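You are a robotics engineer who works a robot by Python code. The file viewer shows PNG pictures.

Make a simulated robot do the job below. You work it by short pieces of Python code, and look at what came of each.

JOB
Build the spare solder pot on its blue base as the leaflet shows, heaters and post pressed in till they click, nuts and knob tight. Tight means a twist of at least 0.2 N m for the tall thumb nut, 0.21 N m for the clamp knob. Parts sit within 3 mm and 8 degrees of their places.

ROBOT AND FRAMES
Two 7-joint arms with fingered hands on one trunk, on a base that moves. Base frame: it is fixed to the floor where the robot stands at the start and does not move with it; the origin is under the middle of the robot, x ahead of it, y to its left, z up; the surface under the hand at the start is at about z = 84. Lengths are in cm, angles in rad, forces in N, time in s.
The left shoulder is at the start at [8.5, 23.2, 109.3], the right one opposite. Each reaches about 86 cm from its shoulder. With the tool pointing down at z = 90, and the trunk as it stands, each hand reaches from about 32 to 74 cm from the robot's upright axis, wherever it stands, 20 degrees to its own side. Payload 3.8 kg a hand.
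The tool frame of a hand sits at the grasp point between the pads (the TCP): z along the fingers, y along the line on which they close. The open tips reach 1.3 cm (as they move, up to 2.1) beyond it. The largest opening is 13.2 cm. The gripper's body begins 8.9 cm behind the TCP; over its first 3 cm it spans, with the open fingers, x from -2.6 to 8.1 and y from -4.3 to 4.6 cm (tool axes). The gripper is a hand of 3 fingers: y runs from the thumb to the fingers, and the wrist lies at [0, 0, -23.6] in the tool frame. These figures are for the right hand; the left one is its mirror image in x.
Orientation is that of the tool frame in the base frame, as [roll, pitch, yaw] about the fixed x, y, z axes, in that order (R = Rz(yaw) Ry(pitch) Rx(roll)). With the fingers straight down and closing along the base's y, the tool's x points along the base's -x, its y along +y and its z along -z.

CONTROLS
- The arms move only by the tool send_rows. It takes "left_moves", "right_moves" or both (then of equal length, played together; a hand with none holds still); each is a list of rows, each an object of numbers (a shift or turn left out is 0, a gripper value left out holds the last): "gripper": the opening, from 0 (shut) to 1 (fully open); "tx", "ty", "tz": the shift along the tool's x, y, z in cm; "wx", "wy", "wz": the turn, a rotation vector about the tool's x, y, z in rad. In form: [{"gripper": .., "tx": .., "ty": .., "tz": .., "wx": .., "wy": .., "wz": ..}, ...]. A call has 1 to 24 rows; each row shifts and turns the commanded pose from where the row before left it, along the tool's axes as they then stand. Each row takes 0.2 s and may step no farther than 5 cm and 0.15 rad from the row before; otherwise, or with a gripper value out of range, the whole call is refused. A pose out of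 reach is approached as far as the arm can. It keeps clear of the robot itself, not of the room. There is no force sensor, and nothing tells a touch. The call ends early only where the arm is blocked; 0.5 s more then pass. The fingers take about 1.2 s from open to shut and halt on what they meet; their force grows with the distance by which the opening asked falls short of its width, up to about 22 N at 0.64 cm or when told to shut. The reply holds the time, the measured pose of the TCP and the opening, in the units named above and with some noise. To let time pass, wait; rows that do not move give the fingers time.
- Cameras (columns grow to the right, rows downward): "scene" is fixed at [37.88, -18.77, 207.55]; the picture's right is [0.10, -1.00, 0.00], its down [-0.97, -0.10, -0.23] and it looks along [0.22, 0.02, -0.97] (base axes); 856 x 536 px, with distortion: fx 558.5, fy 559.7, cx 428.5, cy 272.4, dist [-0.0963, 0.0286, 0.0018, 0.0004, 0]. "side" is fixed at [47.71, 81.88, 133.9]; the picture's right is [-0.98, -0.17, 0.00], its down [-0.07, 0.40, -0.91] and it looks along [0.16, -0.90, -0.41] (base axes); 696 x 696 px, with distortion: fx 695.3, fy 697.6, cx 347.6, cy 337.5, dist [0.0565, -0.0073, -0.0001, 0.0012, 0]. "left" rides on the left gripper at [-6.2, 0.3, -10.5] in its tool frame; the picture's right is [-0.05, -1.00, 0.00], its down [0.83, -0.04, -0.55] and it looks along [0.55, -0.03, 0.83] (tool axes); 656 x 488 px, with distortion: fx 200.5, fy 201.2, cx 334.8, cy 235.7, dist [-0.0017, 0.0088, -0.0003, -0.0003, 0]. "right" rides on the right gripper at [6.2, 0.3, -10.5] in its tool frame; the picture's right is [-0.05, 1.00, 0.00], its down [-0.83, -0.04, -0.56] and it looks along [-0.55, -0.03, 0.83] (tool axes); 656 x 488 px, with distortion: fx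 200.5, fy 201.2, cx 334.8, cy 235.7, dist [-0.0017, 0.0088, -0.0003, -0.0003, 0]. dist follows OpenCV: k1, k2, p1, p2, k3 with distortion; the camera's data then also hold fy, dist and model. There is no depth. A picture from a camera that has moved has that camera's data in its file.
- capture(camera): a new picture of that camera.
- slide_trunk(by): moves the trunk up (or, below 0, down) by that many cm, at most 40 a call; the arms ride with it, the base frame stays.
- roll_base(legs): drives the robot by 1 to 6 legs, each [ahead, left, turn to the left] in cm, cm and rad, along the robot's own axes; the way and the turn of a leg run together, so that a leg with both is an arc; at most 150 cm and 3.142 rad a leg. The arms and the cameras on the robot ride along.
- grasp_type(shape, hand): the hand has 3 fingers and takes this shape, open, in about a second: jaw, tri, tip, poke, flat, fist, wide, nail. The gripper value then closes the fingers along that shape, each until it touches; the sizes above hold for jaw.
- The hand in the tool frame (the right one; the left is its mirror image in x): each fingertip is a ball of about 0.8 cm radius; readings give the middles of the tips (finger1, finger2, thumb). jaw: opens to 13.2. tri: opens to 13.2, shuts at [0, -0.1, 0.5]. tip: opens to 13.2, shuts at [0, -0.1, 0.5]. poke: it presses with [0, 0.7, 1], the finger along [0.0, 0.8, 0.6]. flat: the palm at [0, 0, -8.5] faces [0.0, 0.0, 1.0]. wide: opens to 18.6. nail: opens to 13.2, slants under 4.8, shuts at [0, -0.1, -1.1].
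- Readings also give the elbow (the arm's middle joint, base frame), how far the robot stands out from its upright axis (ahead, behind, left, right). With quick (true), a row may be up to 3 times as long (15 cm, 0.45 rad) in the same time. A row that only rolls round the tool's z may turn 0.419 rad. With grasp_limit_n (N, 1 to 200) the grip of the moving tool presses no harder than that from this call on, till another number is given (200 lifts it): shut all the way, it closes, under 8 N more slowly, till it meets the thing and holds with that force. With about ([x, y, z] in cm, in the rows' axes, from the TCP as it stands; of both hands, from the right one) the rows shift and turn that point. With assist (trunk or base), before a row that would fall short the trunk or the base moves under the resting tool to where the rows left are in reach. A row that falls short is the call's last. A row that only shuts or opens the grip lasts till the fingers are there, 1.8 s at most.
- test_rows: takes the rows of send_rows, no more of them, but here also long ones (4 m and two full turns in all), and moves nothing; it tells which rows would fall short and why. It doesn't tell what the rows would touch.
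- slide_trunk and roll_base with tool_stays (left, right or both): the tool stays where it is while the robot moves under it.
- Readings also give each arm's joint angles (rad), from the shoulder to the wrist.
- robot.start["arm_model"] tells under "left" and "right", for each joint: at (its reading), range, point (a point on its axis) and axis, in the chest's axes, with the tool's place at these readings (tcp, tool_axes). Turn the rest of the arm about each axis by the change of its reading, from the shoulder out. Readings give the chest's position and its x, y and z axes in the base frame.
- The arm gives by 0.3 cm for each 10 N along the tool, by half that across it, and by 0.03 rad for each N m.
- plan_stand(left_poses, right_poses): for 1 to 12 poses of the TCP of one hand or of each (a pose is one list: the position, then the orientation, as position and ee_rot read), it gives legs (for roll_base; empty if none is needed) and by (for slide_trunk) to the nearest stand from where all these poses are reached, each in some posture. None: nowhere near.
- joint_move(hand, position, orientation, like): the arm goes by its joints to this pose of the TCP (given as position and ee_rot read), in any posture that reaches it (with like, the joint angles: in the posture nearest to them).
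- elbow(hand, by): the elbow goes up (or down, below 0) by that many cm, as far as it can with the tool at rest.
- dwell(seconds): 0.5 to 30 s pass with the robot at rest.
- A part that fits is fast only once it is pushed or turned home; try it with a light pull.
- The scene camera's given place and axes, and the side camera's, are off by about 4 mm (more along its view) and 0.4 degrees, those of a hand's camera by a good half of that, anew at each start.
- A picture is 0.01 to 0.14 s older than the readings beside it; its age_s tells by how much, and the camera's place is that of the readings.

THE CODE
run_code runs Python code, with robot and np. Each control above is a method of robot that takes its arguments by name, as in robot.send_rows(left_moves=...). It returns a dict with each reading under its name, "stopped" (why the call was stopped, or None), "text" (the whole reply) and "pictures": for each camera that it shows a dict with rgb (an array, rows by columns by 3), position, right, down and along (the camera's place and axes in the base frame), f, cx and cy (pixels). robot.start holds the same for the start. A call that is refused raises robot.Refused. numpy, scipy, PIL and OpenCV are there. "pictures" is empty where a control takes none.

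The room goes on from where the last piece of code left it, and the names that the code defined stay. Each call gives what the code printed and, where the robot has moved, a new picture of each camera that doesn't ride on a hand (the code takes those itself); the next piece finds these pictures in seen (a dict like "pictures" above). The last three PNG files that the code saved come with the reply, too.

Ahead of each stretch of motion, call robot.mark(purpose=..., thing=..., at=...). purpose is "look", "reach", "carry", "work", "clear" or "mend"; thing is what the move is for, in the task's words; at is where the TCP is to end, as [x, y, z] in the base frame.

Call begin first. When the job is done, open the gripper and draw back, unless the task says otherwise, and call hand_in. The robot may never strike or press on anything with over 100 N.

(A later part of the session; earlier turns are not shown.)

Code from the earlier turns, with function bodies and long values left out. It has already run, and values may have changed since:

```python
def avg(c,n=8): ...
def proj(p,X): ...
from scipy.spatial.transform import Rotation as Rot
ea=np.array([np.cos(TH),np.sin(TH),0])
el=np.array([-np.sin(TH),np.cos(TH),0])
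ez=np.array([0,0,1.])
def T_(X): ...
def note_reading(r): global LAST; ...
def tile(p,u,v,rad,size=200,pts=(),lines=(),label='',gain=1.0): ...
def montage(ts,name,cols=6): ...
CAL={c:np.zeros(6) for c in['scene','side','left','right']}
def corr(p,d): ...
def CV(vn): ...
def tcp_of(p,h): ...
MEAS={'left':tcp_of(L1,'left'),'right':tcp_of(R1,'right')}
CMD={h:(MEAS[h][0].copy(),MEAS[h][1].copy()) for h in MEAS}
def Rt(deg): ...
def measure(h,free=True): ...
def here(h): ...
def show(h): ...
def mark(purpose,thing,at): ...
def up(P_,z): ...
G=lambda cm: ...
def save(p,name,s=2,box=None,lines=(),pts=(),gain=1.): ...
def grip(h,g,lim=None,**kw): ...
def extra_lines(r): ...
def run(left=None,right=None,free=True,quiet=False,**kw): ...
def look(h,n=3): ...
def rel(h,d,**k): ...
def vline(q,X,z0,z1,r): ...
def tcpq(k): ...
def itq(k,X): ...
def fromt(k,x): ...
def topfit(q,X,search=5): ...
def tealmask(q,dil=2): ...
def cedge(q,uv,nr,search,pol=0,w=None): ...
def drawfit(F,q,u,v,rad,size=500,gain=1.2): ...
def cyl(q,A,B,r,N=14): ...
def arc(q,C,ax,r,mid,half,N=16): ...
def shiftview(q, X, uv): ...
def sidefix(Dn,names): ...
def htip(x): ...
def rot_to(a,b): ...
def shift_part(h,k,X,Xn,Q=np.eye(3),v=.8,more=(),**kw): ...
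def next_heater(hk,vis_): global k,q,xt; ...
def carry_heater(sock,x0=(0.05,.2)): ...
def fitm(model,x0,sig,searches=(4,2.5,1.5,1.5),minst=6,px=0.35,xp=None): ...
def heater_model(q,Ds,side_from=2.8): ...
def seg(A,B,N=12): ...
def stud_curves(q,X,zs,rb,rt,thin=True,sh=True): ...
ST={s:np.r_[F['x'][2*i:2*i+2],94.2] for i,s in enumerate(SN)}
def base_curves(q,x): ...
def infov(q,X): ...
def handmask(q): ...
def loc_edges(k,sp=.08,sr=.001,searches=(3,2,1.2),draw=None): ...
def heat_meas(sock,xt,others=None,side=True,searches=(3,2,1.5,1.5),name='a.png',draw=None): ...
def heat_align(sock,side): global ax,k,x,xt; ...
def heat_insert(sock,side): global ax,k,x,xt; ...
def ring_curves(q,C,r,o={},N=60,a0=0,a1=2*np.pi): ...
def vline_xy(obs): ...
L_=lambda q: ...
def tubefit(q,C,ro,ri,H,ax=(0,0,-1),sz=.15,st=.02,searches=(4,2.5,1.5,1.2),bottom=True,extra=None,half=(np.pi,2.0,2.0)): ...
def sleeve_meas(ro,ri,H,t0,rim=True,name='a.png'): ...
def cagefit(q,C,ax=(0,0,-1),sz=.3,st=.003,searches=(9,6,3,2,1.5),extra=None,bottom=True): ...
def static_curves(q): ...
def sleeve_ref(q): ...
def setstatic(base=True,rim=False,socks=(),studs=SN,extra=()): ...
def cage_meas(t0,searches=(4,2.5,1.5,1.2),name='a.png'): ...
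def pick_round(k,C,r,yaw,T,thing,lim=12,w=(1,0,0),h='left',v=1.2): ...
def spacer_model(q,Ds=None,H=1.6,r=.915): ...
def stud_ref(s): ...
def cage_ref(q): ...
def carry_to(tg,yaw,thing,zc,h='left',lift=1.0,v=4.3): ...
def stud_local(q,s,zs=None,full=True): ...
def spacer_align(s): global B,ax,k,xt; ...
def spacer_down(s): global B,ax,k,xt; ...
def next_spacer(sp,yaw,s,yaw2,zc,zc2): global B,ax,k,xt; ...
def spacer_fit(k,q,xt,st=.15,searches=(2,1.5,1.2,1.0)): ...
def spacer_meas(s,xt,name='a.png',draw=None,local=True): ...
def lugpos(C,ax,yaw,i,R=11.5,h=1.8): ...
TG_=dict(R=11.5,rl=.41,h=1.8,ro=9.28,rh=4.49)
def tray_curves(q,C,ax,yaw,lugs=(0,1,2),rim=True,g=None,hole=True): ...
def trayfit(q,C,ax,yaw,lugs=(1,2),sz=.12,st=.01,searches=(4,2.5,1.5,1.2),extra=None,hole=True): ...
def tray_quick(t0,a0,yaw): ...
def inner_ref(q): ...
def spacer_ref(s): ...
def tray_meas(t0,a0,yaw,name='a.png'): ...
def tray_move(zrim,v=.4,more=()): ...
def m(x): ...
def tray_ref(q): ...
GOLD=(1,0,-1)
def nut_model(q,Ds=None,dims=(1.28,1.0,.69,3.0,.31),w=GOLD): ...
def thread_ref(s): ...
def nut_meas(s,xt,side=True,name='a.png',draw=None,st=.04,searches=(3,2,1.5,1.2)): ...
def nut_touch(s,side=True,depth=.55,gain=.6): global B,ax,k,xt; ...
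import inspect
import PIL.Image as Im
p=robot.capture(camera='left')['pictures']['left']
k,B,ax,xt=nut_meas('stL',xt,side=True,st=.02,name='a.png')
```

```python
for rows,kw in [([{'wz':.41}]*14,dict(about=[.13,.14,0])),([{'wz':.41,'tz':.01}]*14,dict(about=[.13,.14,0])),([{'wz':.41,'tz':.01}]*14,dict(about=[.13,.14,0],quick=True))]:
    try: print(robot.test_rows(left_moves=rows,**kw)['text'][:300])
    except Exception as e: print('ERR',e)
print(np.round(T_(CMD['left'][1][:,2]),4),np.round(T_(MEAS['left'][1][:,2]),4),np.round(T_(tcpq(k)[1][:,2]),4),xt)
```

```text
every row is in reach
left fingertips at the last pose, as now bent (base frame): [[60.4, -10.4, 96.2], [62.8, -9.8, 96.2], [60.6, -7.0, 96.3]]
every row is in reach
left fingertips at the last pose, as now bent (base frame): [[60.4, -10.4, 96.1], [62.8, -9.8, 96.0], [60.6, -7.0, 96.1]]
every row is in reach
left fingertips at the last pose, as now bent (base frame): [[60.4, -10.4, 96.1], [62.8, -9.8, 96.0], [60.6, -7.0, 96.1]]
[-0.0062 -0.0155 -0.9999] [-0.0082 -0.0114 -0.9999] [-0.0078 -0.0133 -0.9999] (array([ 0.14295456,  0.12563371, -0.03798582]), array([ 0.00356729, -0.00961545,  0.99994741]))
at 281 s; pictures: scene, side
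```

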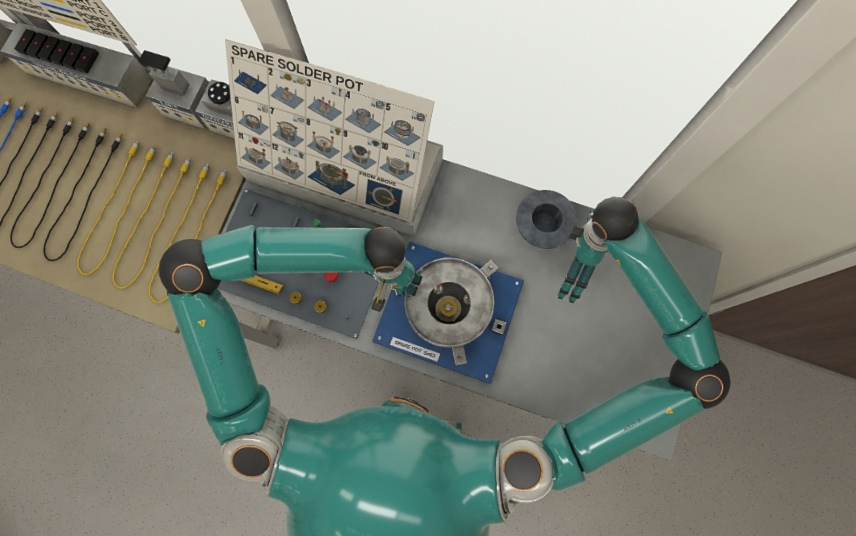

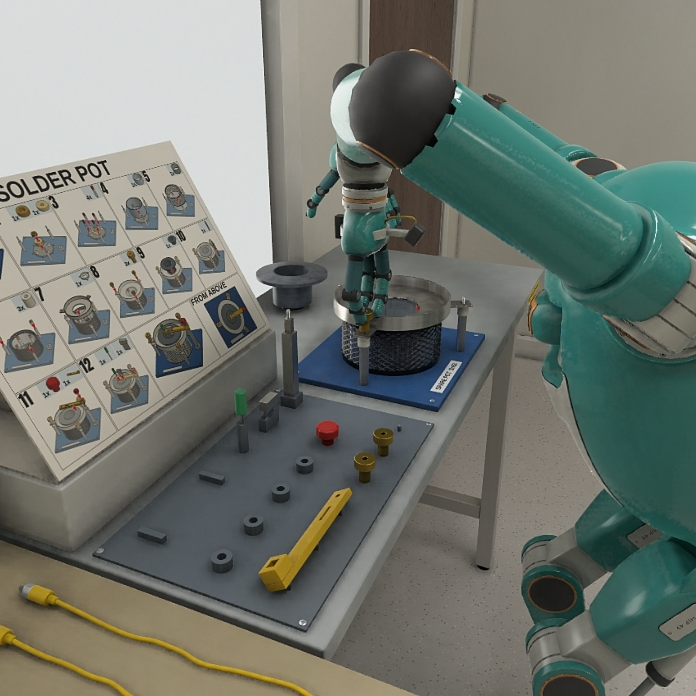

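```python
def rollrows(ang,wv=.40,ease=1.):
    T=abs(ang)/wv; N=max(1,int(np.ceil(T+ease-.02))); kk=np.arange(N)+.5
    sp=np.minimum(1,np.minimum(kk,N-kk)/ease) if ease>0 else np.ones(N)
    return sp/sp.sum()*ang
def apply_rows(h,rows,about=(0,0,0)):
    P_,R_=CMD[h]; A=np.array(about,float); X=P_+R_@A
    for r in rows:
        X=X+R_@np.array([r.get('tx',0),r.get('ty',0),r.get('tz',0)]); R_=R_@Rot.from_rotvec([r.get('wx',0),r.get('wy',0),r.get('wz',0)]).as_matrix()
    CMD[h]=(X-R_@A,R_)
def roll(h,ang,about=None,dz=0,g=None,wv=.40,**kw):
    ws=rollrows(ang,wv); rows=[{'wz':round(float(w),5)} for w in ws]
    if dz:
        for r,w in zip(rows,ws): r['tz']=round(float(dz*w/ang),5)
    if g is not None: rows[0]['gripper']=g
    if about is not None: kw['about']=[float(about[0]),float(about[1]),0.]
    try: r=robot.send_rows(**{h+'_moves':rows},**kw)
    except robot.Refused as e:
        print('refused:',str(e)[:200]); return None
    note_reading(r); apply_rows(h,rows,kw.get('about',(0,0,0))); ex=extra_lines(r)
    if ex: print('NOTE',ex)
    measure(h,False); show(h); return r
mark('work','thumb nut 1: screw on',here('left')[0])
r=roll('left',np.pi,about=[.13,.14])
if r is None: r=roll('left',np.pi,about=[.13,.14],quick=True)
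print(r['left_position'],r['left_fingertips'],np.round(CMD['left'][0],2))
k,q=look('left',4); save(q,'b.png',1.6)
Dn=corr(avg('side',6),CAL['side']); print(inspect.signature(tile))
```

```text
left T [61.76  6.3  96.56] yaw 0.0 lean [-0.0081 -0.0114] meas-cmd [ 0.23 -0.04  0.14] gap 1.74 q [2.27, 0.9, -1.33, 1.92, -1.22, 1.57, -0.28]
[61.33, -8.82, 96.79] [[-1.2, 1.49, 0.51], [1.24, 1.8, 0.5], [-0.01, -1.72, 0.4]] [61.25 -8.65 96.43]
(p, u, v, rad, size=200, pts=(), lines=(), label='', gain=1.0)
at 283 s; pictures: scene, side, b.png
```

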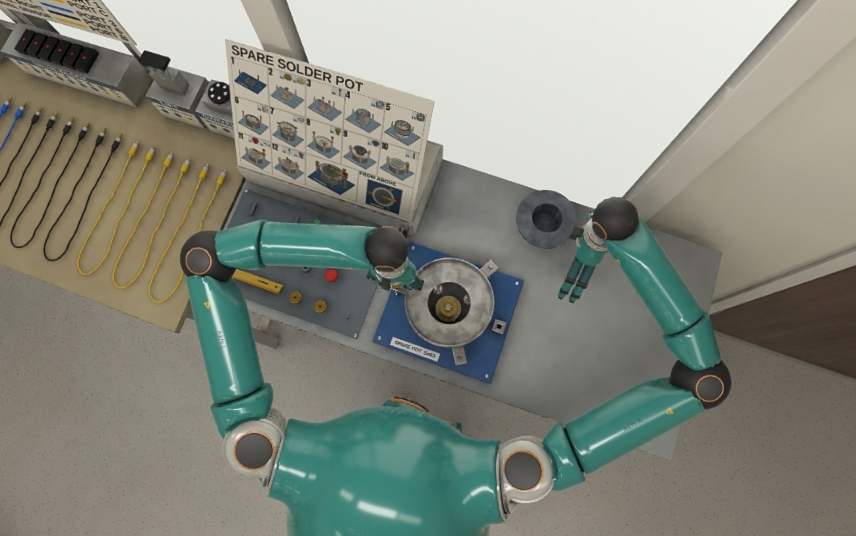

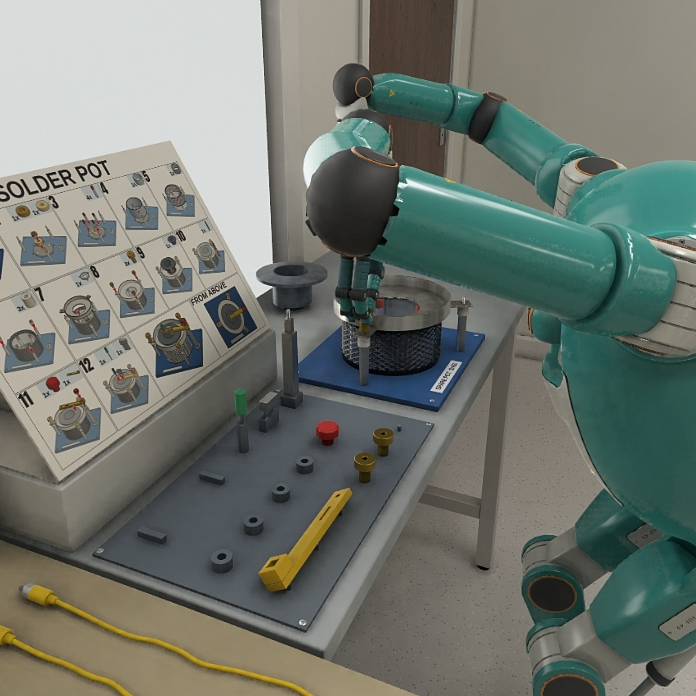

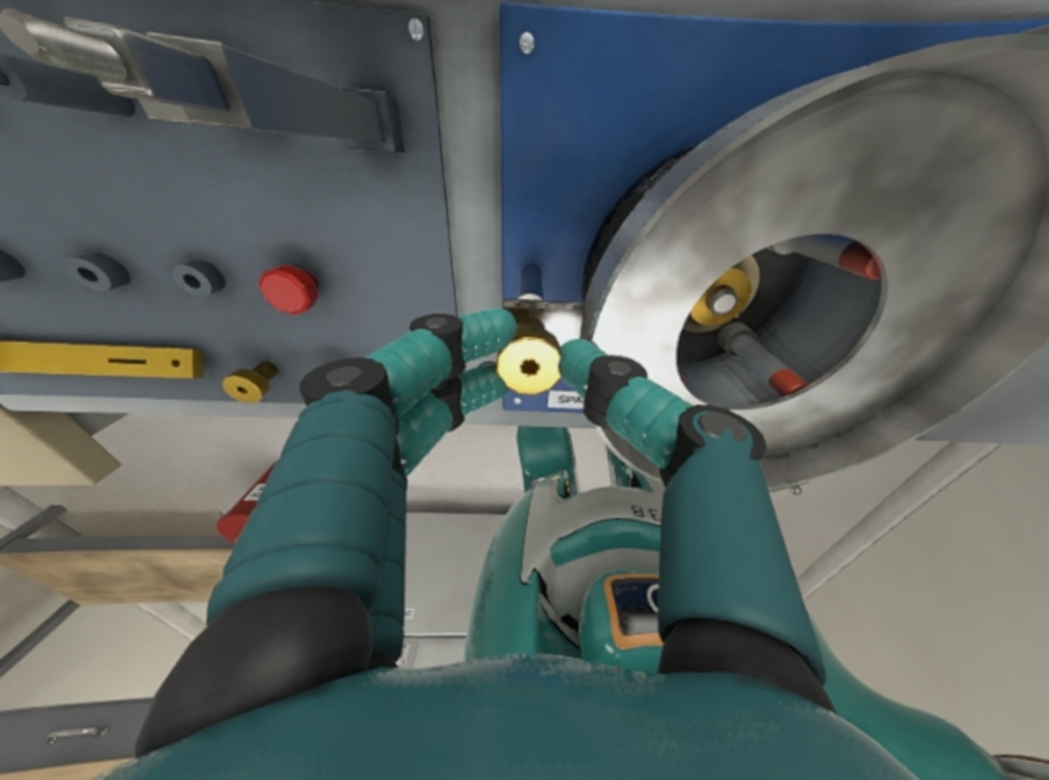

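```python
POSTV=[k]
k,B,ax,xt=nut_meas('stL',xt,side=False,st=.02,name='a.png',draw='b.png'); POSTV.append(k)
def zavg(h,n=12):
    Ps=[tcp_of(robot.capture(camera=h)['pictures'][h],h)[0] for i in range(n)]
    return T_(np.mean(Ps,0)-CMD[h][0]),np.std(Ps,0)
print(zavg('left'))
Dn=corr(avg('side',8),CAL['side'])
montage([tile(Dn,*proj(Dn,up(ST['stL'],94.2)),22,500,gain=1.4,lines=[proj(Dn,arc(Dn,up(ST['stL'],z),ez,.69,0,.9,10)) for z in (93.2,93.7)])],'c.png')
```

```text
loc L120 [ 0.07 -0.13  0.02] [ 0.0016 -0.0003  0.0002] sd [0.013 0.014 0.011] n 127 med 0.23
L120 top [61.59  6.36 96.29] bottom-stud [-0.088 -0.031 -0.906] tilt [ 0.007 -0.005] in tool [0.28 0.11 0.17] tcp-cmd [ 0.34 -0.09  0.04] [(54, 0.32), (24, 0.48), (12, 0.37), (5, 0.08)]
(array([ 0.22611215, -0.03563952,  0.13842741]), array([2.13162821e-14, 1.77635684e-15, 1.42108547e-14]))
at 283 s; pictures: b.png, a.png, c.png
```

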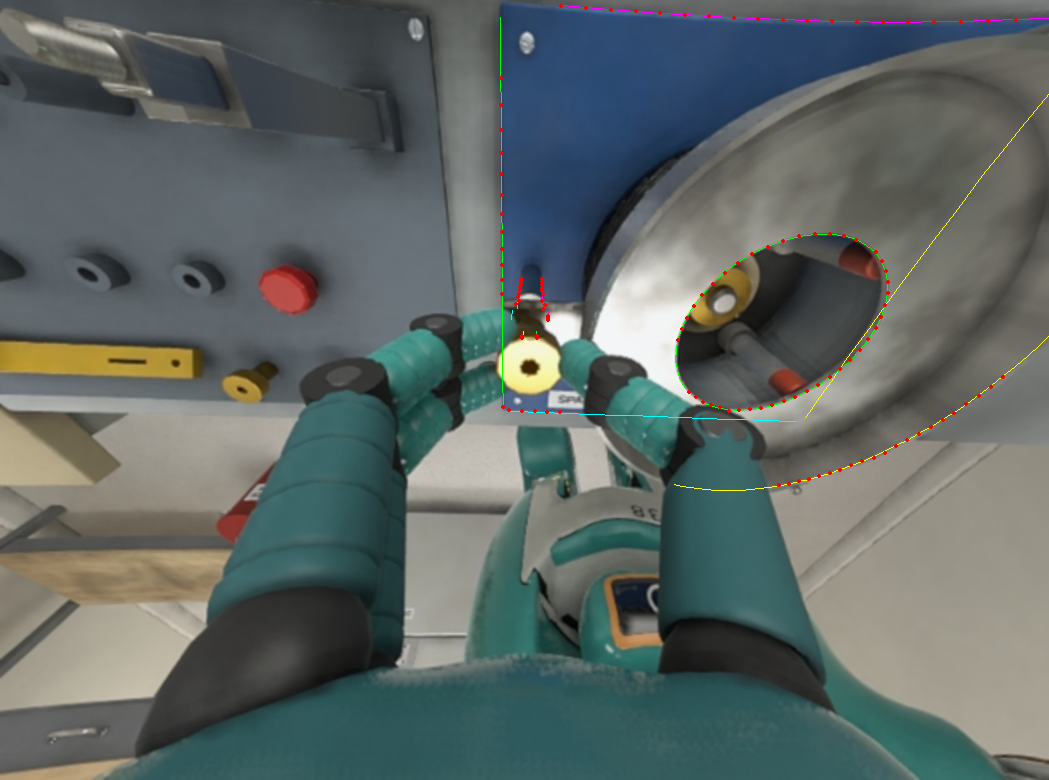

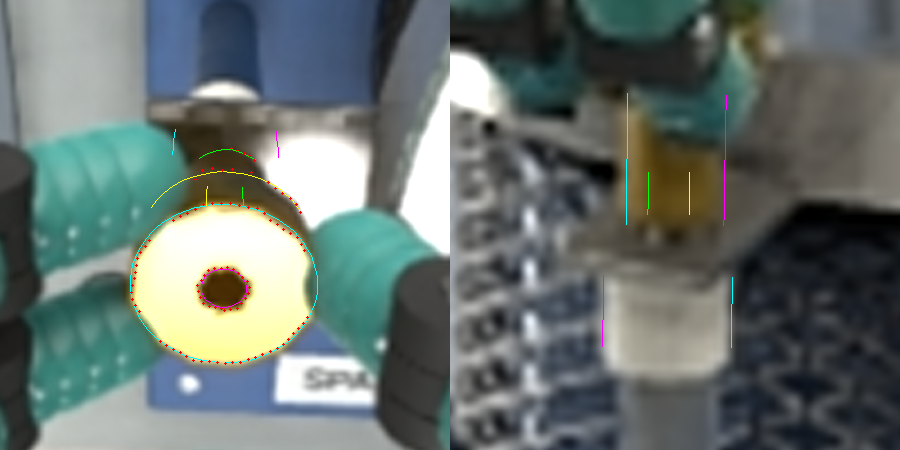

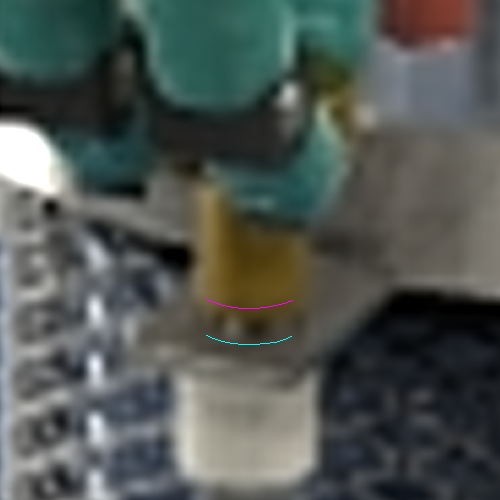

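```python
def nutbot(s,z0,Dn=None,r=.69,name=None,w=GOLD):
    Dn=Dn or corr(avg('side',8),CAL['side'])
    F=fitm(lambda x:[(Dn,arc(Dn,up(ST[s],x[0]),ez,r,0,.6,8),dict(w=w,minst=2,nomask=True))],[z0],[.5],searches=(2.5,1.5,1.2))
    print('bottom z %.2f'%F['x'][0],F['rms'])
    if name: montage([drawfit(F,Dn,*proj(Dn,up(ST[s],94)),22,500,gain=1.5)],name)
    return F['x'][0]
nutbot('stL',93.55,Dn)
r=roll('left',2.55,about=[.13,.14],dz=.08)
print(r['left_position'],r['left_fingertips'],np.round(CMD['left'][0],2),r["left joints allow a turn about the tool's z of"])
k,B,ax,xt=nut_meas('stL',xt,side=False,st=.02,name='a.png')
nutbot('stL',93.4,name='c.png')
```

```text
bottom z 93.59 [(8, 0.07)]
left T [61.53  6.47 96.48] yaw -146.1 lean [-0.0103 -0.0136] meas-cmd [ 0.31 -0.05  0.13] gap 1.74 q [2.06, 0.85, -1.08, 1.94, -1.32, 1.75, -2.77]
[61.2, -8.6, 96.66] [[-1.2, 1.49, 0.51], [1.24, 1.8, 0.5], [-0.01, -1.72, 0.4]] [60.98 -8.4  96.35] [0.175, -6.109]
loc L121 [-0.06 -0.06  0.01] [ 0.0002  0.001  -0.0002] sd [0.011 0.014 0.01 ] n 90 med 0.21
L121 top [61.72  6.4  96.47] bottom-stud [ 0.013 -0.001 -0.728] tilt [-0.002 -0.009] in tool [ 0.16  0.11 -0.04] tcp-cmd [ 0.3  -0.12  0.09] [(47, 0.18), (24, 0.1), (13, 0.45), (10, 0.12)]
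bottom z 93.54 [(8, 0.01)]
at 285 s; pictures: scene, side, a.png, c.png
```

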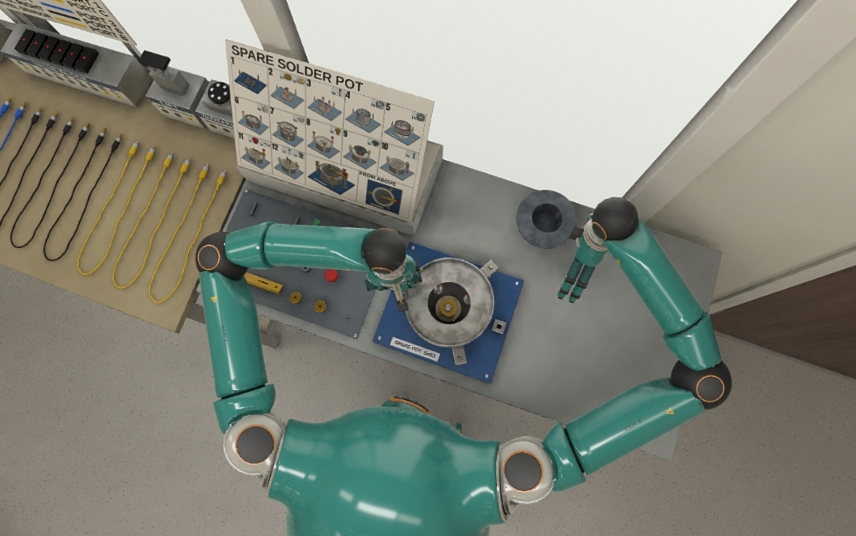

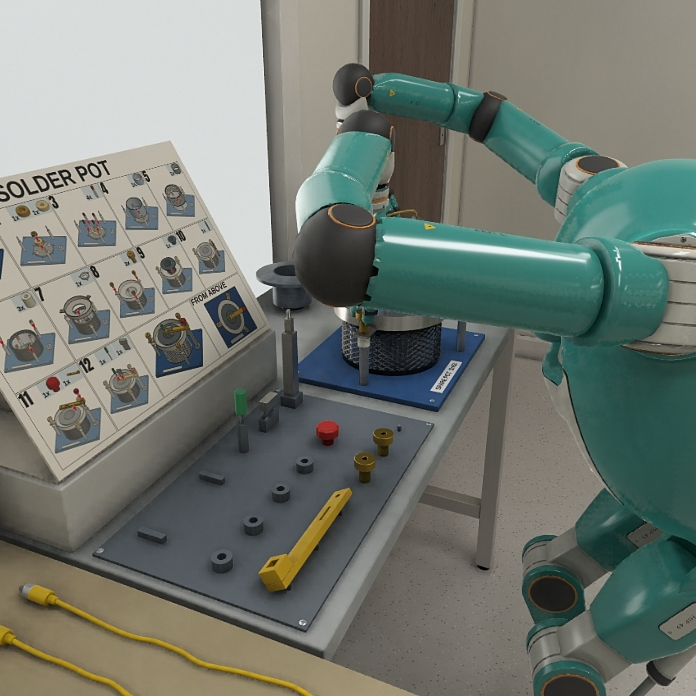

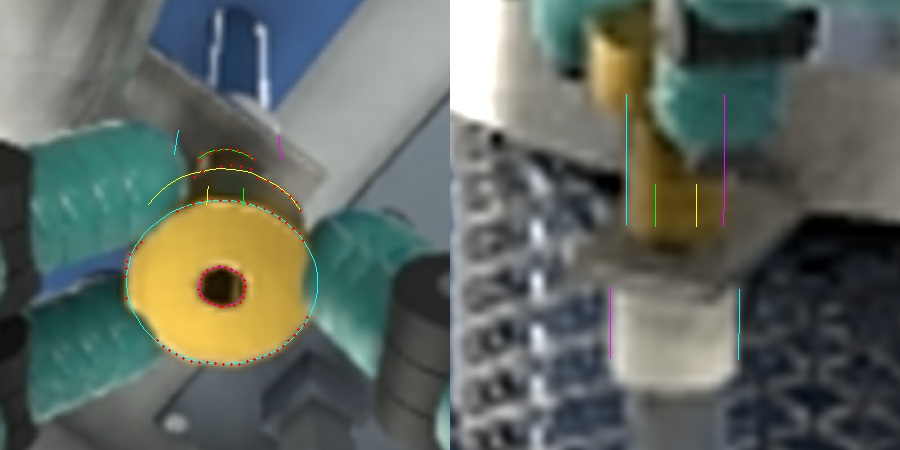

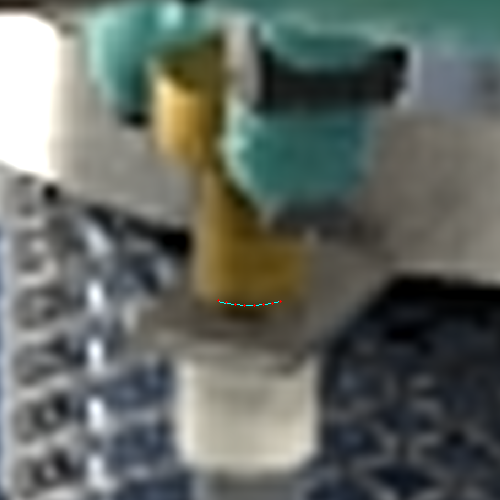

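```python
def polyphase(q,Tp,R,n=12,w=(1,0,0)):
    th=np.radians(np.arange(0,360,3.)); U=np.array([np.cos(t)*ea+np.sin(t)*el for t in th]); X=Tp+R*U
    uv=proj(q,X); nr=proj(q,X+.05*U)-uv; sc=np.linalg.norm(nr,axis=1)/.05; nr/=np.linalg.norm(nr,axis=1)[:,None]
    off,st=cedge(q,uv,nr,2.,w=w); E=uv+off[:,None]*nr; tm=tealmask(q,1); iu=E.round().astype(int); ok=(tm[iu[:,1],iu[:,0]]==0)&(st>8)
    A=np.c_[np.ones_like(th),np.cos(th),np.sin(th),np.cos(2*th),np.sin(2*th),np.cos(n*th),np.sin(n*th)]; y=off/sc
    wt=ok*1.
    for i in range(5):
        c=np.linalg.lstsq(A*wt[:,None],y*wt,rcond=None)[0]; e=y-A@c; wt=ok/np.sqrt(1+(e/.02)**2)
    return round(float(np.degrees(np.arctan2(c[6],c[5]))/n%(360/n)),1),round(float(np.hypot(c[5],c[6])),3),int(ok.sum())
def hyaw(k): return np.degrees(Rot.from_matrix(tcpq(k)[1]@Rt(0).T).as_euler('xyz')[2])
for kk in ['L117','L118','L120','L121']:
    ph=polyphase(CV(kk),fromt(kk,[.14,.12,-.04]),1.28); print(kk,ph,'hand yaw %.1f'%hyaw(kk),'rel %.1f'%((ph[0]-hyaw(kk))%30))
```

```text
L117 (9.9, 0.015, 87) hand yaw -179.9 rel 9.8
L118 (9.6, 0.014, 88) hand yaw -179.9 rel 9.5
L120 (12.0, 0.015, 94) hand yaw 0.0 rel 12.0
L121 (15.0, 0.011, 78) hand yaw -146.1 rel 11.1
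at 285 s; pictures: none, as the robot has not moved
```

```python
mark('work','thumb nut 1: regrip for the next turn',here('left')[0]+[0,0,.2])
r=note_reading(robot.send_rows(left_moves=[{'gripper':G(3.4)}])); print(r['left_fingertips'],r['left_finger_gap'])
def backstroke(h,ang,about,lift):
    ws=rollrows(-ang); rows=[{'wz':round(float(w),5)} for w in ws]
    rows[0]={'tz':-lift,'wz':-.1}; rest=(-ang+.1)-sum(r['wz'] for r in rows[1:])
    for r in rows[1:]: r['wz']=round(r['wz']+rest/(len(rows)-1),5)
    if max(abs(r['wz']) for r in rows)>.418: print('too fast'); return
    ab=[float(about[0]),float(about[1]),0.]
    r=note_reading(robot.send_rows(**{h+'_moves':rows},about=ab)); apply_rows(h,rows,ab); ex=extra_lines(r)
    if ex: print('NOTE',ex)
    measure(h,True); show(h); return r
r=backstroke('left',5.75,[.13,.14],.25)
print(r["left joints allow a turn about the tool's z of"])
k,B,ax,xt=nut_meas('stL',(xt[0]+[0,0,.2],xt[1]),side=False,st=.02,name='a.png')
ph=polyphase(CV(k),fromt(k,xt[0]),1.28); print(ph); nutbot('stL',93.5,name='c.png')
```

```text
[[-1.23, 2.65, 0.53], [1.22, 2.48, 0.43], [-0.02, -2.55, 0.45]] 3.44
left T [61.6   6.4  96.54] yaw -176.4 lean [-0.0075 -0.0139] meas-cmd [ 0.34 -0.21 -0.06] gap 3.39 q [2.61, 0.92, -1.77, 1.94, -1.01, 1.28, 2.78]
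[5.934, -0.349]
loc L122 [ 0.05  0.04 -0.08] [-0.0008  0.0005  0.0004] sd [0.014 0.016 0.012] n 92 med 0.23
L122 top [61.71  6.38 96.46] bottom-stud [ 0.004 -0.006 -0.738] tilt [-0.002 -0.004] in tool [0.11 0.09 0.17] tcp-cmd [ 0.34 -0.15  0.03] [(70, 0.26), (24, 0.06), (18, 0.22), (10, 0.24)]
(15.0, 0.016, 120)
bottom z 93.56 [(8, 0.02)]
at 290 s; pictures: scene, side, a.png, c.png
```

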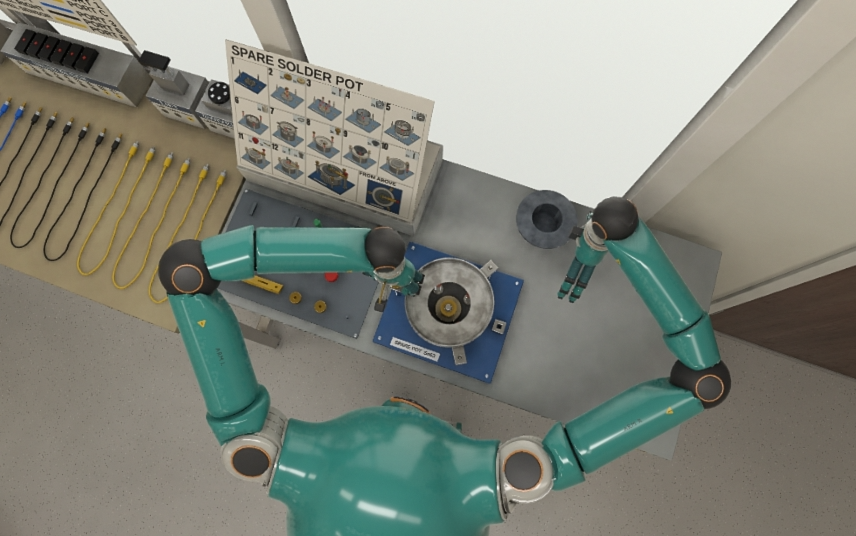

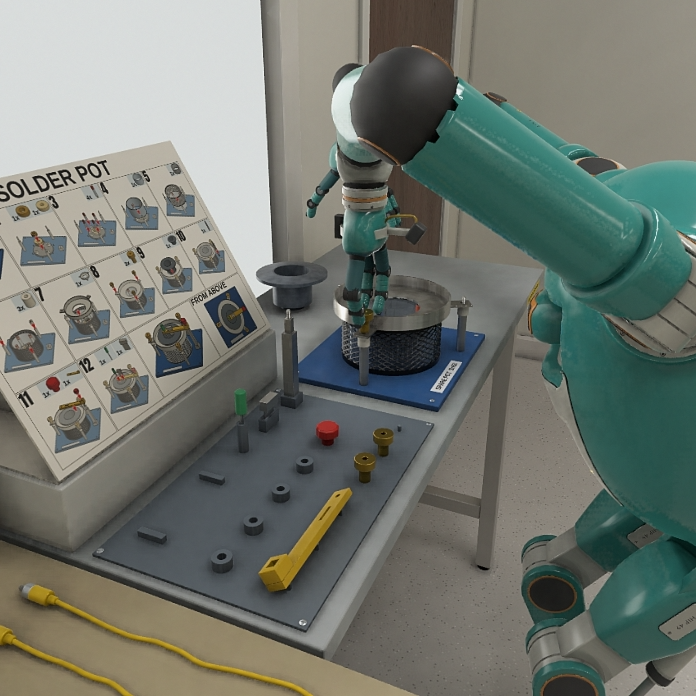

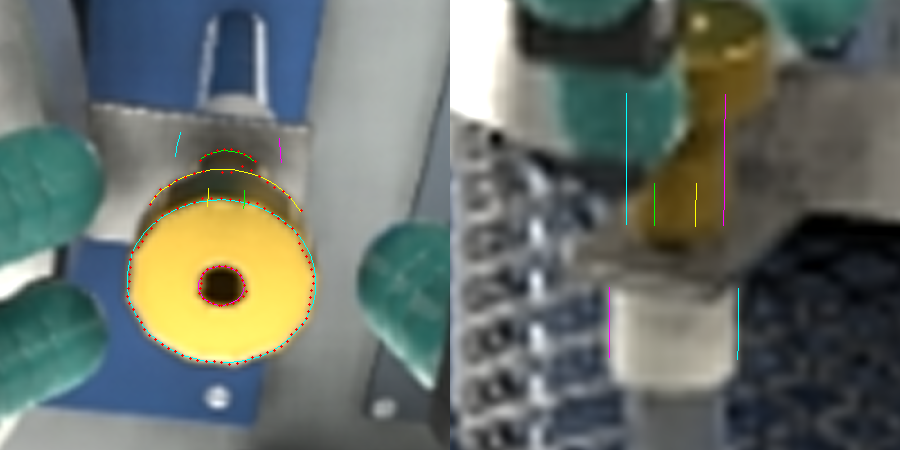

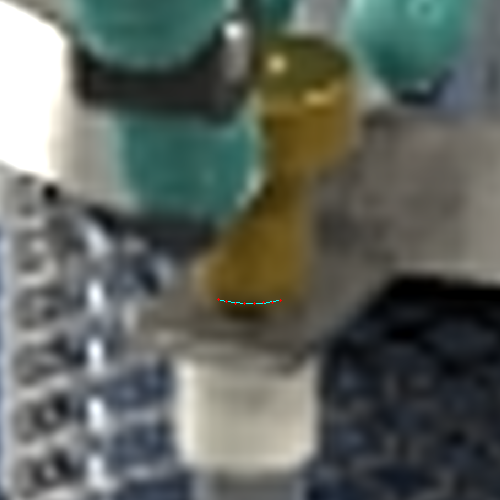

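```python
def nutstate(s,side=False,name='a.png'):
    global k,B,ax,xt
    k,B,ax,xt=nut_meas(s,xt,side=side,st=.02,name=name)
    ph=polyphase(CV(k),fromt(k,xt[0]),1.28); y=hyaw(k); print('   phase',ph,'hand yaw %.1f'%y,'rel %.1f'%((ph[0]-y)%30),'tips',LAST['left_fingertips'],LAST["left joints allow a turn about the tool's z of"])
mark('work','thumb nut 1: screw down and tighten',here('left')[0]-[0,0,.25])
grip('left',0,lim=22)
nutstate('stL',name='b.png')
r=roll('left',4.0,about=xt[0],dz=.14)
nutstate('stL'); nutbot('stL',93.4,name='c.png')
```

```text
left gap 1.51 tips [[-1.2, 1.36, 0.48], [1.15, 1.69, 0.49], [-0.02, -1.53, 0.32]]
loc L123 [-0.02 -0.08 -0.09] [0.0001 0.0006 0.0005] sd [0.015 0.016 0.012] n 86 med 0.15
L123 top [61.69  6.37 96.48] bottom-stud [-0.     0.004 -0.717] tilt [0.002 0.004] in tool [0.11 0.16 0.11] tcp-cmd [ 0.31 -0.1  -0.  ] [(43, 0.21), (24, 0.09), (11, 0.37), (10, 0.12)]
   phase (14.3, 0.013, 77) hand yaw -176.6 rel 10.9 tips [[-1.2, 1.36, 0.48], [1.15, 1.69, 0.49], [-0.02, -1.53, 0.32]] [5.934, -0.349]
left T [61.68  6.07 96.69] yaw -45.8 lean [-0.0043 -0.0132] meas-cmd [ 0.34 -0.21  0.24] gap 1.44 q [2.2, 0.89, -1.24, 1.94, -1.25, 1.63, -1.05]
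loc L124 [-0.07 -0.    0.2 ] [ 0.0002 -0.0013 -0.001 ] sd [0.012 0.014 0.011] n 83 med 0.19
L124 top [61.62  6.48 96.17] bottom-stud [-0.077  0.056 -1.025] tilt [-0.001 -0.015] in tool [0.22 0.17 0.35] tcp-cmd [ 0.32 -0.07  0.07] [(43, 0.25), (24, 0.53), (12, 0.31), (10, 0.12)]
   phase (23.3, 0.018, 76) hand yaw -45.8 rel 9.1 tips [[-1.2, 1.36, 0.48], [1.16, 1.57, 0.5], [-0.02, -1.53, 0.32]] [1.92, -4.363]
bottom z 93.52 [(8, 0.07)]
at 293 s; pictures: scene, side, b.png, a.png, c.png
```

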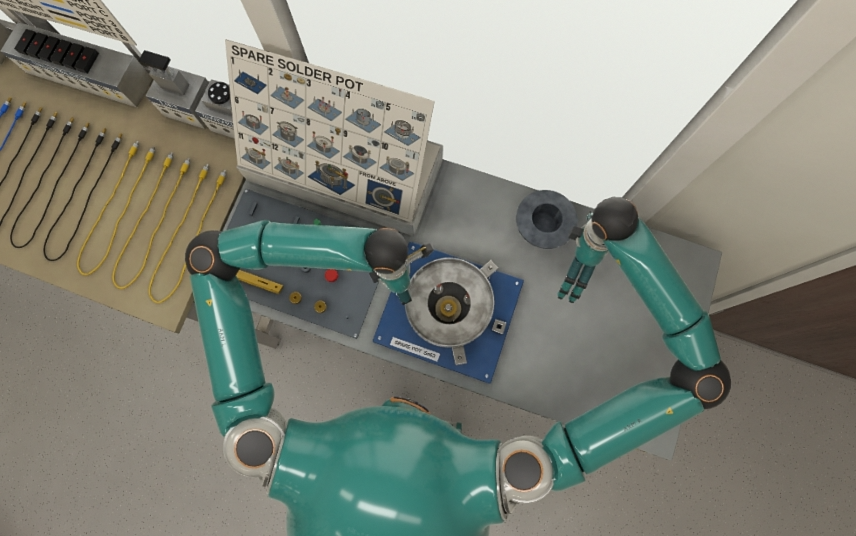

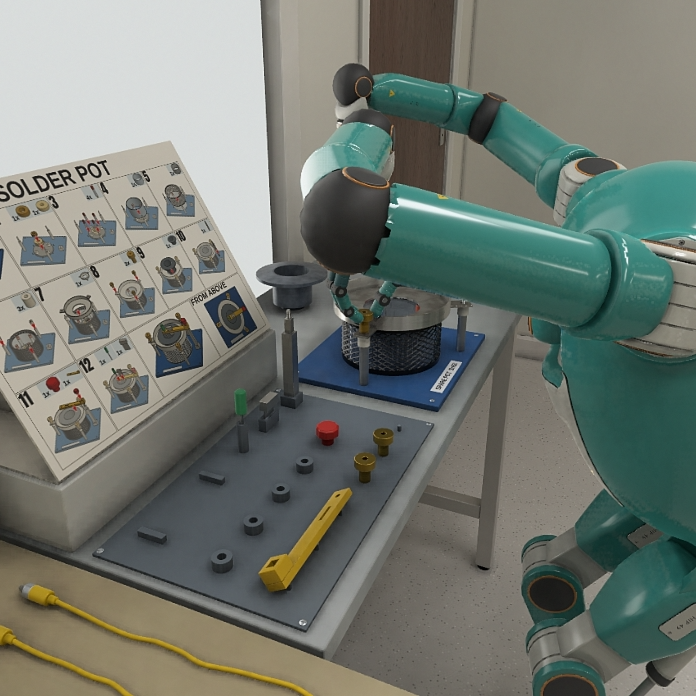

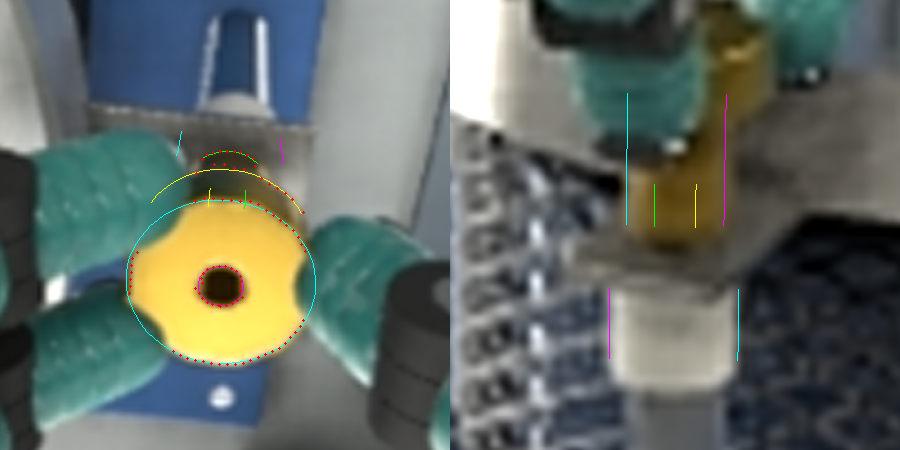

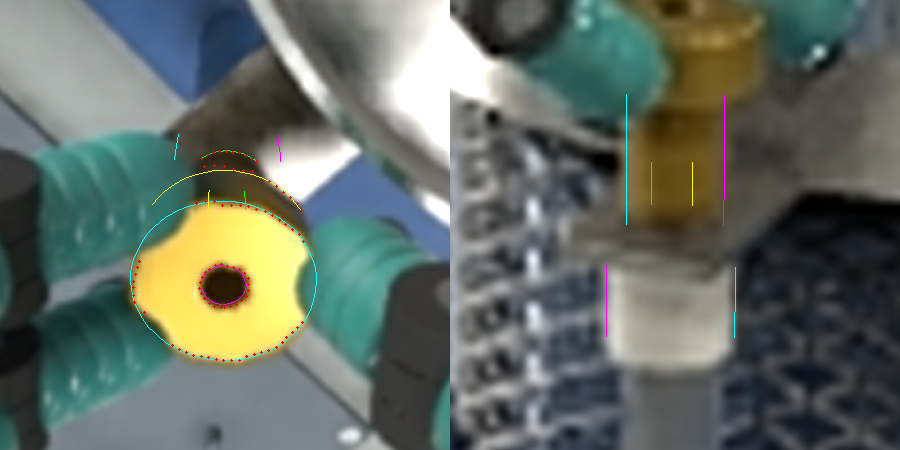

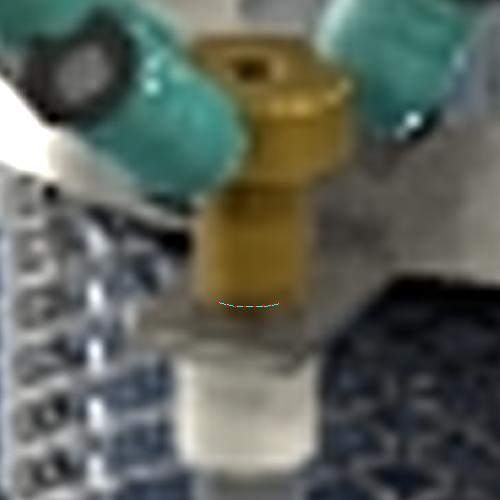

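```python
SD={}
def sidestore(nm,n=10): SD[nm]=corr(avg('side',n),CAL['side']); return SD[nm]
sidestore('n1_a')
r=roll('left',np.radians(105),about=[.12,.15],dz=0)
xt=(np.array([.12,.15,.15]),xt[1]); nutstate('stL'); sidestore('n1_b'); nutbot('stL',93.4,SD['n1_b'])
montage([tile(SD[n],*proj(SD[n],up(ST['stL'],94.5)),22,500,gain=1.4) for n in('n1_a','n1_b')],'c.png')
```

```text
left T [61.42  6.52 96.5 ] yaw -151.0 lean [-0.007  -0.0121] meas-cmd [ 0.24 -0.02  0.05] gap 1.52 q [2.08, 0.85, -1.09, 1.94, -1.32, 1.74, -2.86]
loc L125 [-0.09  0.04  0.07] [ 0.0003  0.0002 -0.0008] sd [0.012 0.015 0.011] n 95 med 0.24
L125 top [61.68  6.39 96.42] bottom-stud [-0.01  -0.012 -0.785] tilt [ 0.003 -0.009] in tool [0.09 0.16 0.05] tcp-cmd [ 0.34 -0.06  0.01] [(38, 0.14), (24, 0.12), (12, 0.3), (10, 0.08)]
   phase (10.9, 0.011, 66) hand yaw -151.0 rel 11.9 tips [[-1.2, 1.36, 0.48], [1.16, 1.57, 0.5], [-0.02, -1.53, 0.32]] [0.175, -6.283]
bottom z 93.49 [(8, 0.05)]
at 295 s; pictures: scene, side, a.png, c.png
```

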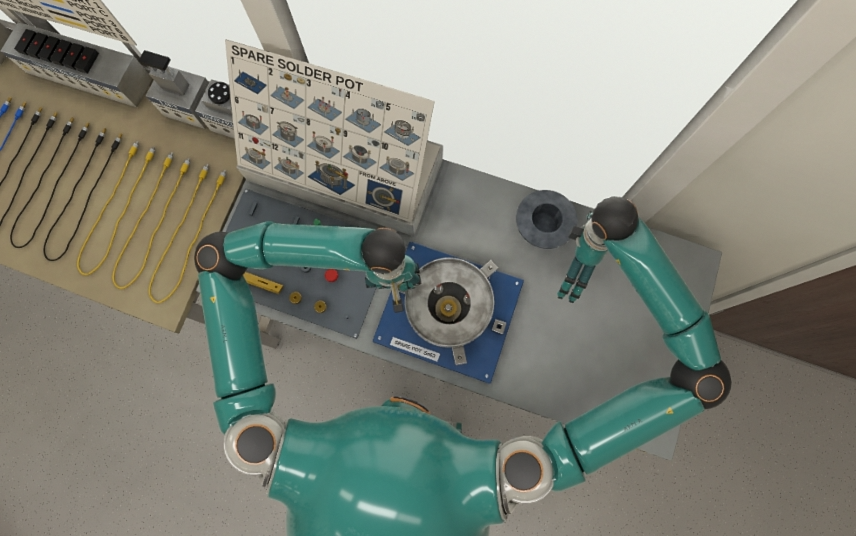

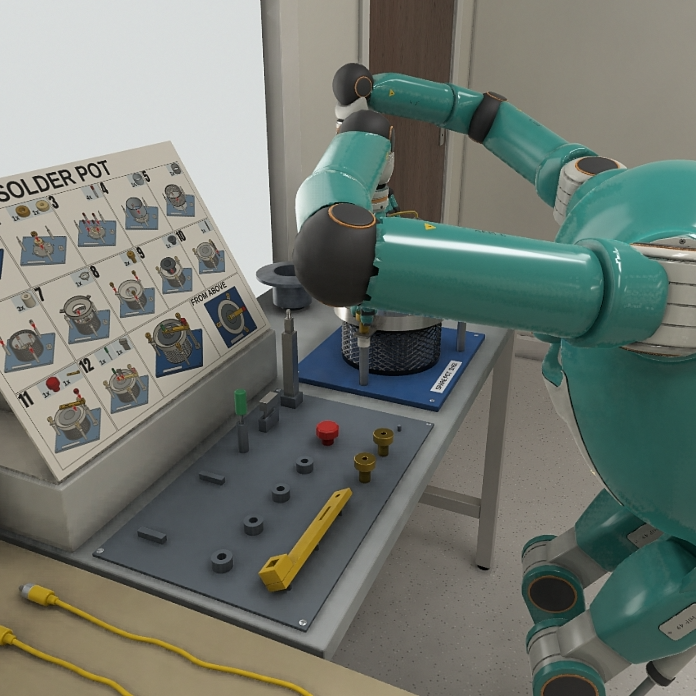

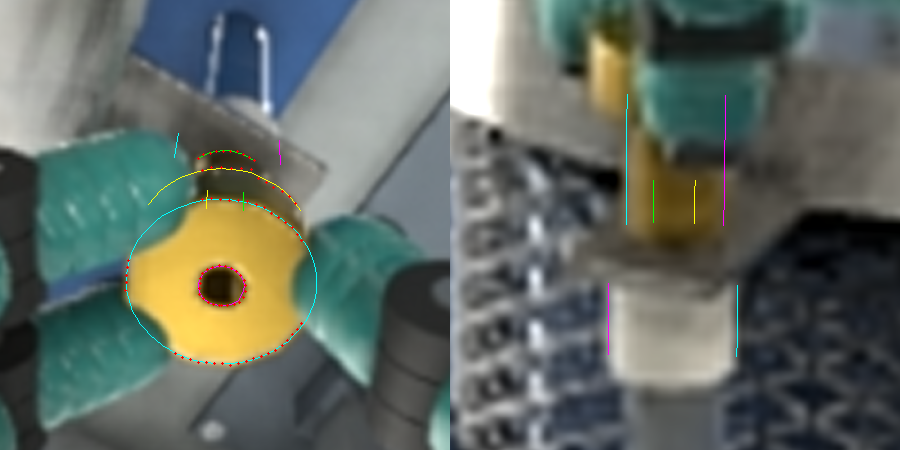

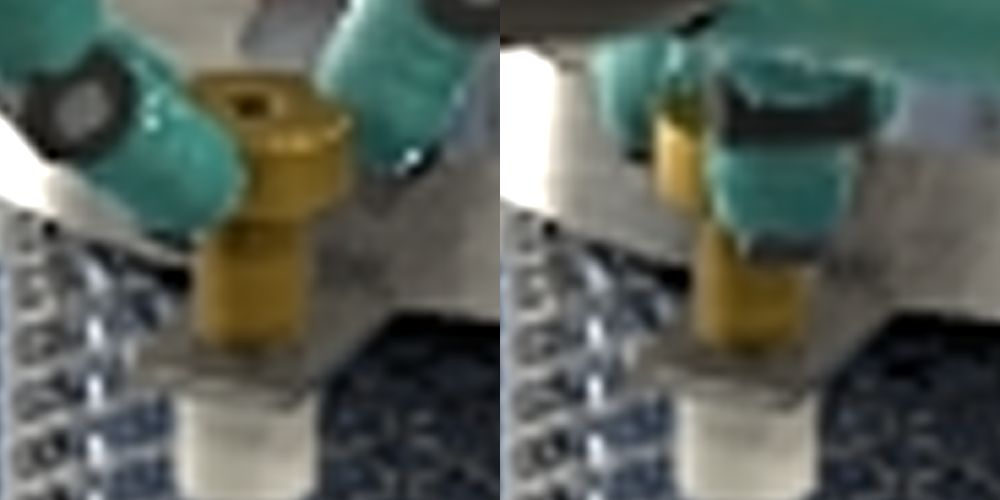

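```python
mark('work','thumb nut 1: light pull to check the thread',here('left')[0]+[0,0,.2])
run(rel('left',(0,0,.22),v=.2),free=False)
nutstate('stL'); sidestore('n1_c'); nutbot('stL',93.4,SD['n1_c'])
montage([tile(SD[n],*proj(SD[n],up(ST['stL'],94.5)),22,500,gain=1.4) for n in('n1_b','n1_c')],'c.png')
```

```text
left T [61.41  6.6  96.6 ] yaw -150.9 lean [-0.0094 -0.0094] meas-cmd [ 0.23  0.06 -0.07] gap 1.5 q [2.08, 0.85, -1.09, 1.94, -1.31, 1.75, -2.86]
loc L126 [-0.15 -0.02  0.08] [-0.0002 -0.001  -0.0003] sd [0.012 0.015 0.011] n 94 med 0.26
L126 top [61.67  6.39 96.42] bottom-stud [-0.012 -0.01  -0.783] tilt [ 0.004 -0.008] in tool [0.09 0.15 0.11] tcp-cmd [ 0.34 -0.06 -0.15] [(39, 0.21), (24, 0.11), (12, 0.51), (10, 0.16)]
   phase (9.1, 0.014, 67) hand yaw -150.9 rel 10.0 tips [[-1.2, 1.36, 0.48], [1.16, 1.57, 0.5], [-0.02, -1.53, 0.32]] [0.175, -6.283]
bottom z 93.49 [(8, 0.03)]
at 296 s; pictures: scene, side, a.png, c.png
```

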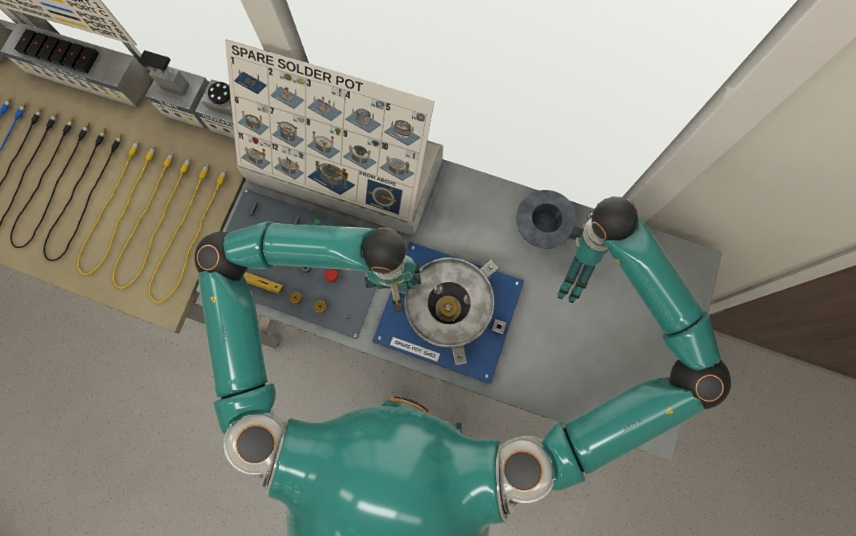

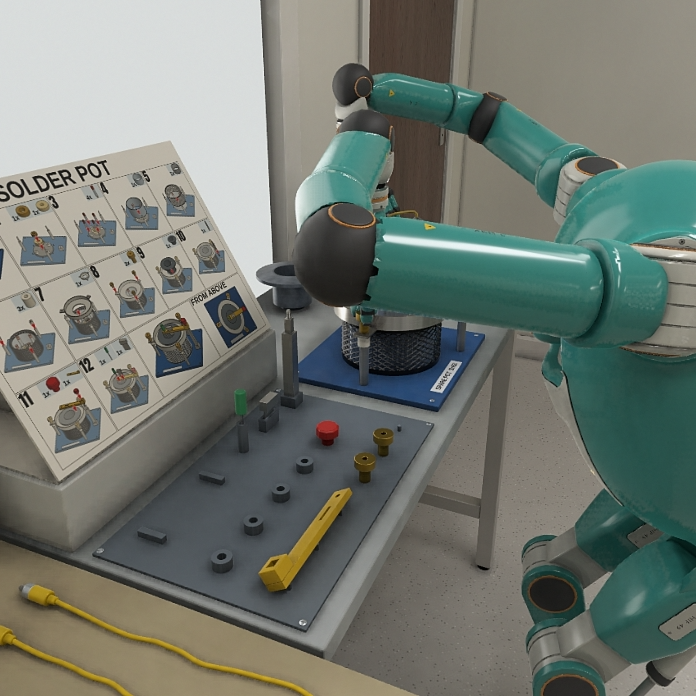

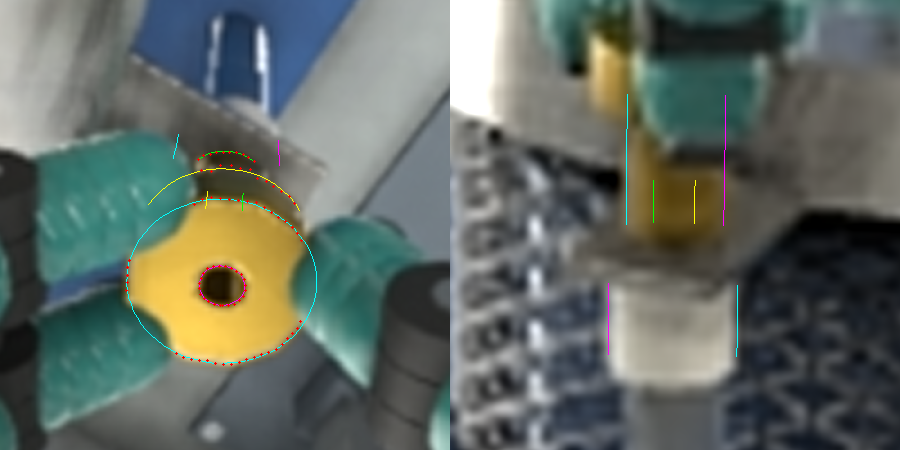

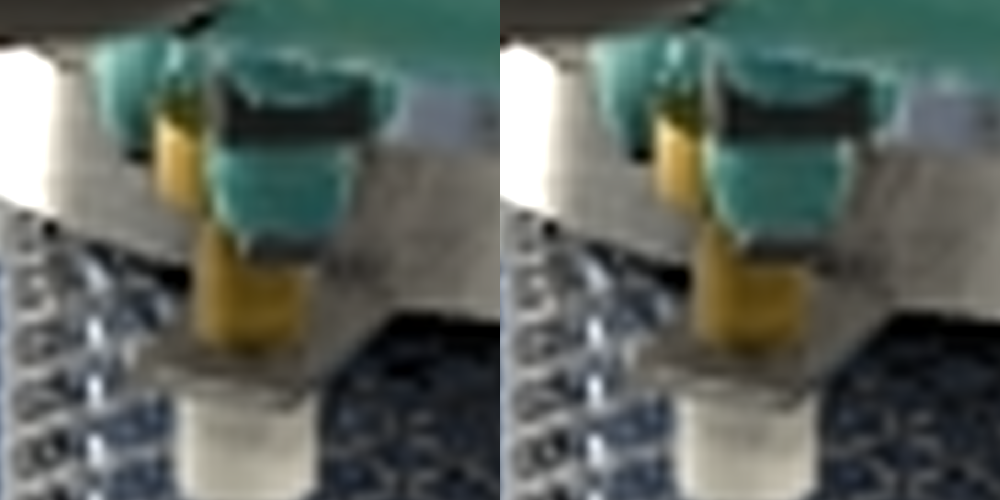

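```python
print(TG_)
def regrip(h,ang,about,dz=0,gap=3.4):
    ws=rollrows(-ang,wv=.41); rows=[{'wz':round(float(w),5),'tz':round(float(dz*w/-ang),5)} for w in ws]
    ab=[float(about[0]),float(about[1]),0.]; allr=[{'gripper':G(gap)}]+rows
    try: r=robot.send_rows(**{h+'_moves':allr},about=ab)
    except robot.Refused as e: print('refused',str(e)[:200]); return None
    note_reading(r); apply_rows(h,rows,ab); ex=extra_lines(r)
    if ex: print('NOTE',ex)
    measure(h,True); show(h); return r
mark('work','thumb nut 1: regrip for the next turn',here('left')[0]-[0,0,.1])
r=regrip('left',5.85,[.11,.14],dz=.12)
xt=(np.array([.11,.12,.16]),xt[1]); nutstate('stL',name='b.png')
```

```text
{'R': 11.5, 'rl': 0.41, 'h': np.float64(1.8555882132774093), 'ro': np.float64(9.225535156142572), 'rh': np.float64(4.493808570366827), 'ri': np.float64(9.016463703160582)}
left T [61.48  6.48 96.67] yaw -175.3 lean [-0.0055 -0.008 ] meas-cmd [ 0.25 -0.13  0.12] gap 3.4 q [2.61, 0.92, -1.77, 1.94, -1.02, 1.28, 2.8]
loc L127 [-0.04 -0.02  0.08] [-0.0001  0.0003  0.0001] sd [0.014 0.016 0.012] n 92 med 0.17
L127 top [61.69  6.39 96.39] bottom-stud [-0.006 -0.009 -0.807] tilt [ 0.001 -0.007] in tool [0.17 0.07 0.2 ] tcp-cmd [ 0.29 -0.16  0.04] [(70, 0.25), (24, 0.07), (18, 0.21), (10, 0.16)]
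   phase (9.7, 0.014, 120) hand yaw -175.3 rel 5.0 tips [[-1.26, 2.51, 0.44], [1.21, 2.52, 0.67], [0.0, -2.62, 0.42]] [5.934, -0.349]
at 300 s; pictures: scene, side, b.png
```

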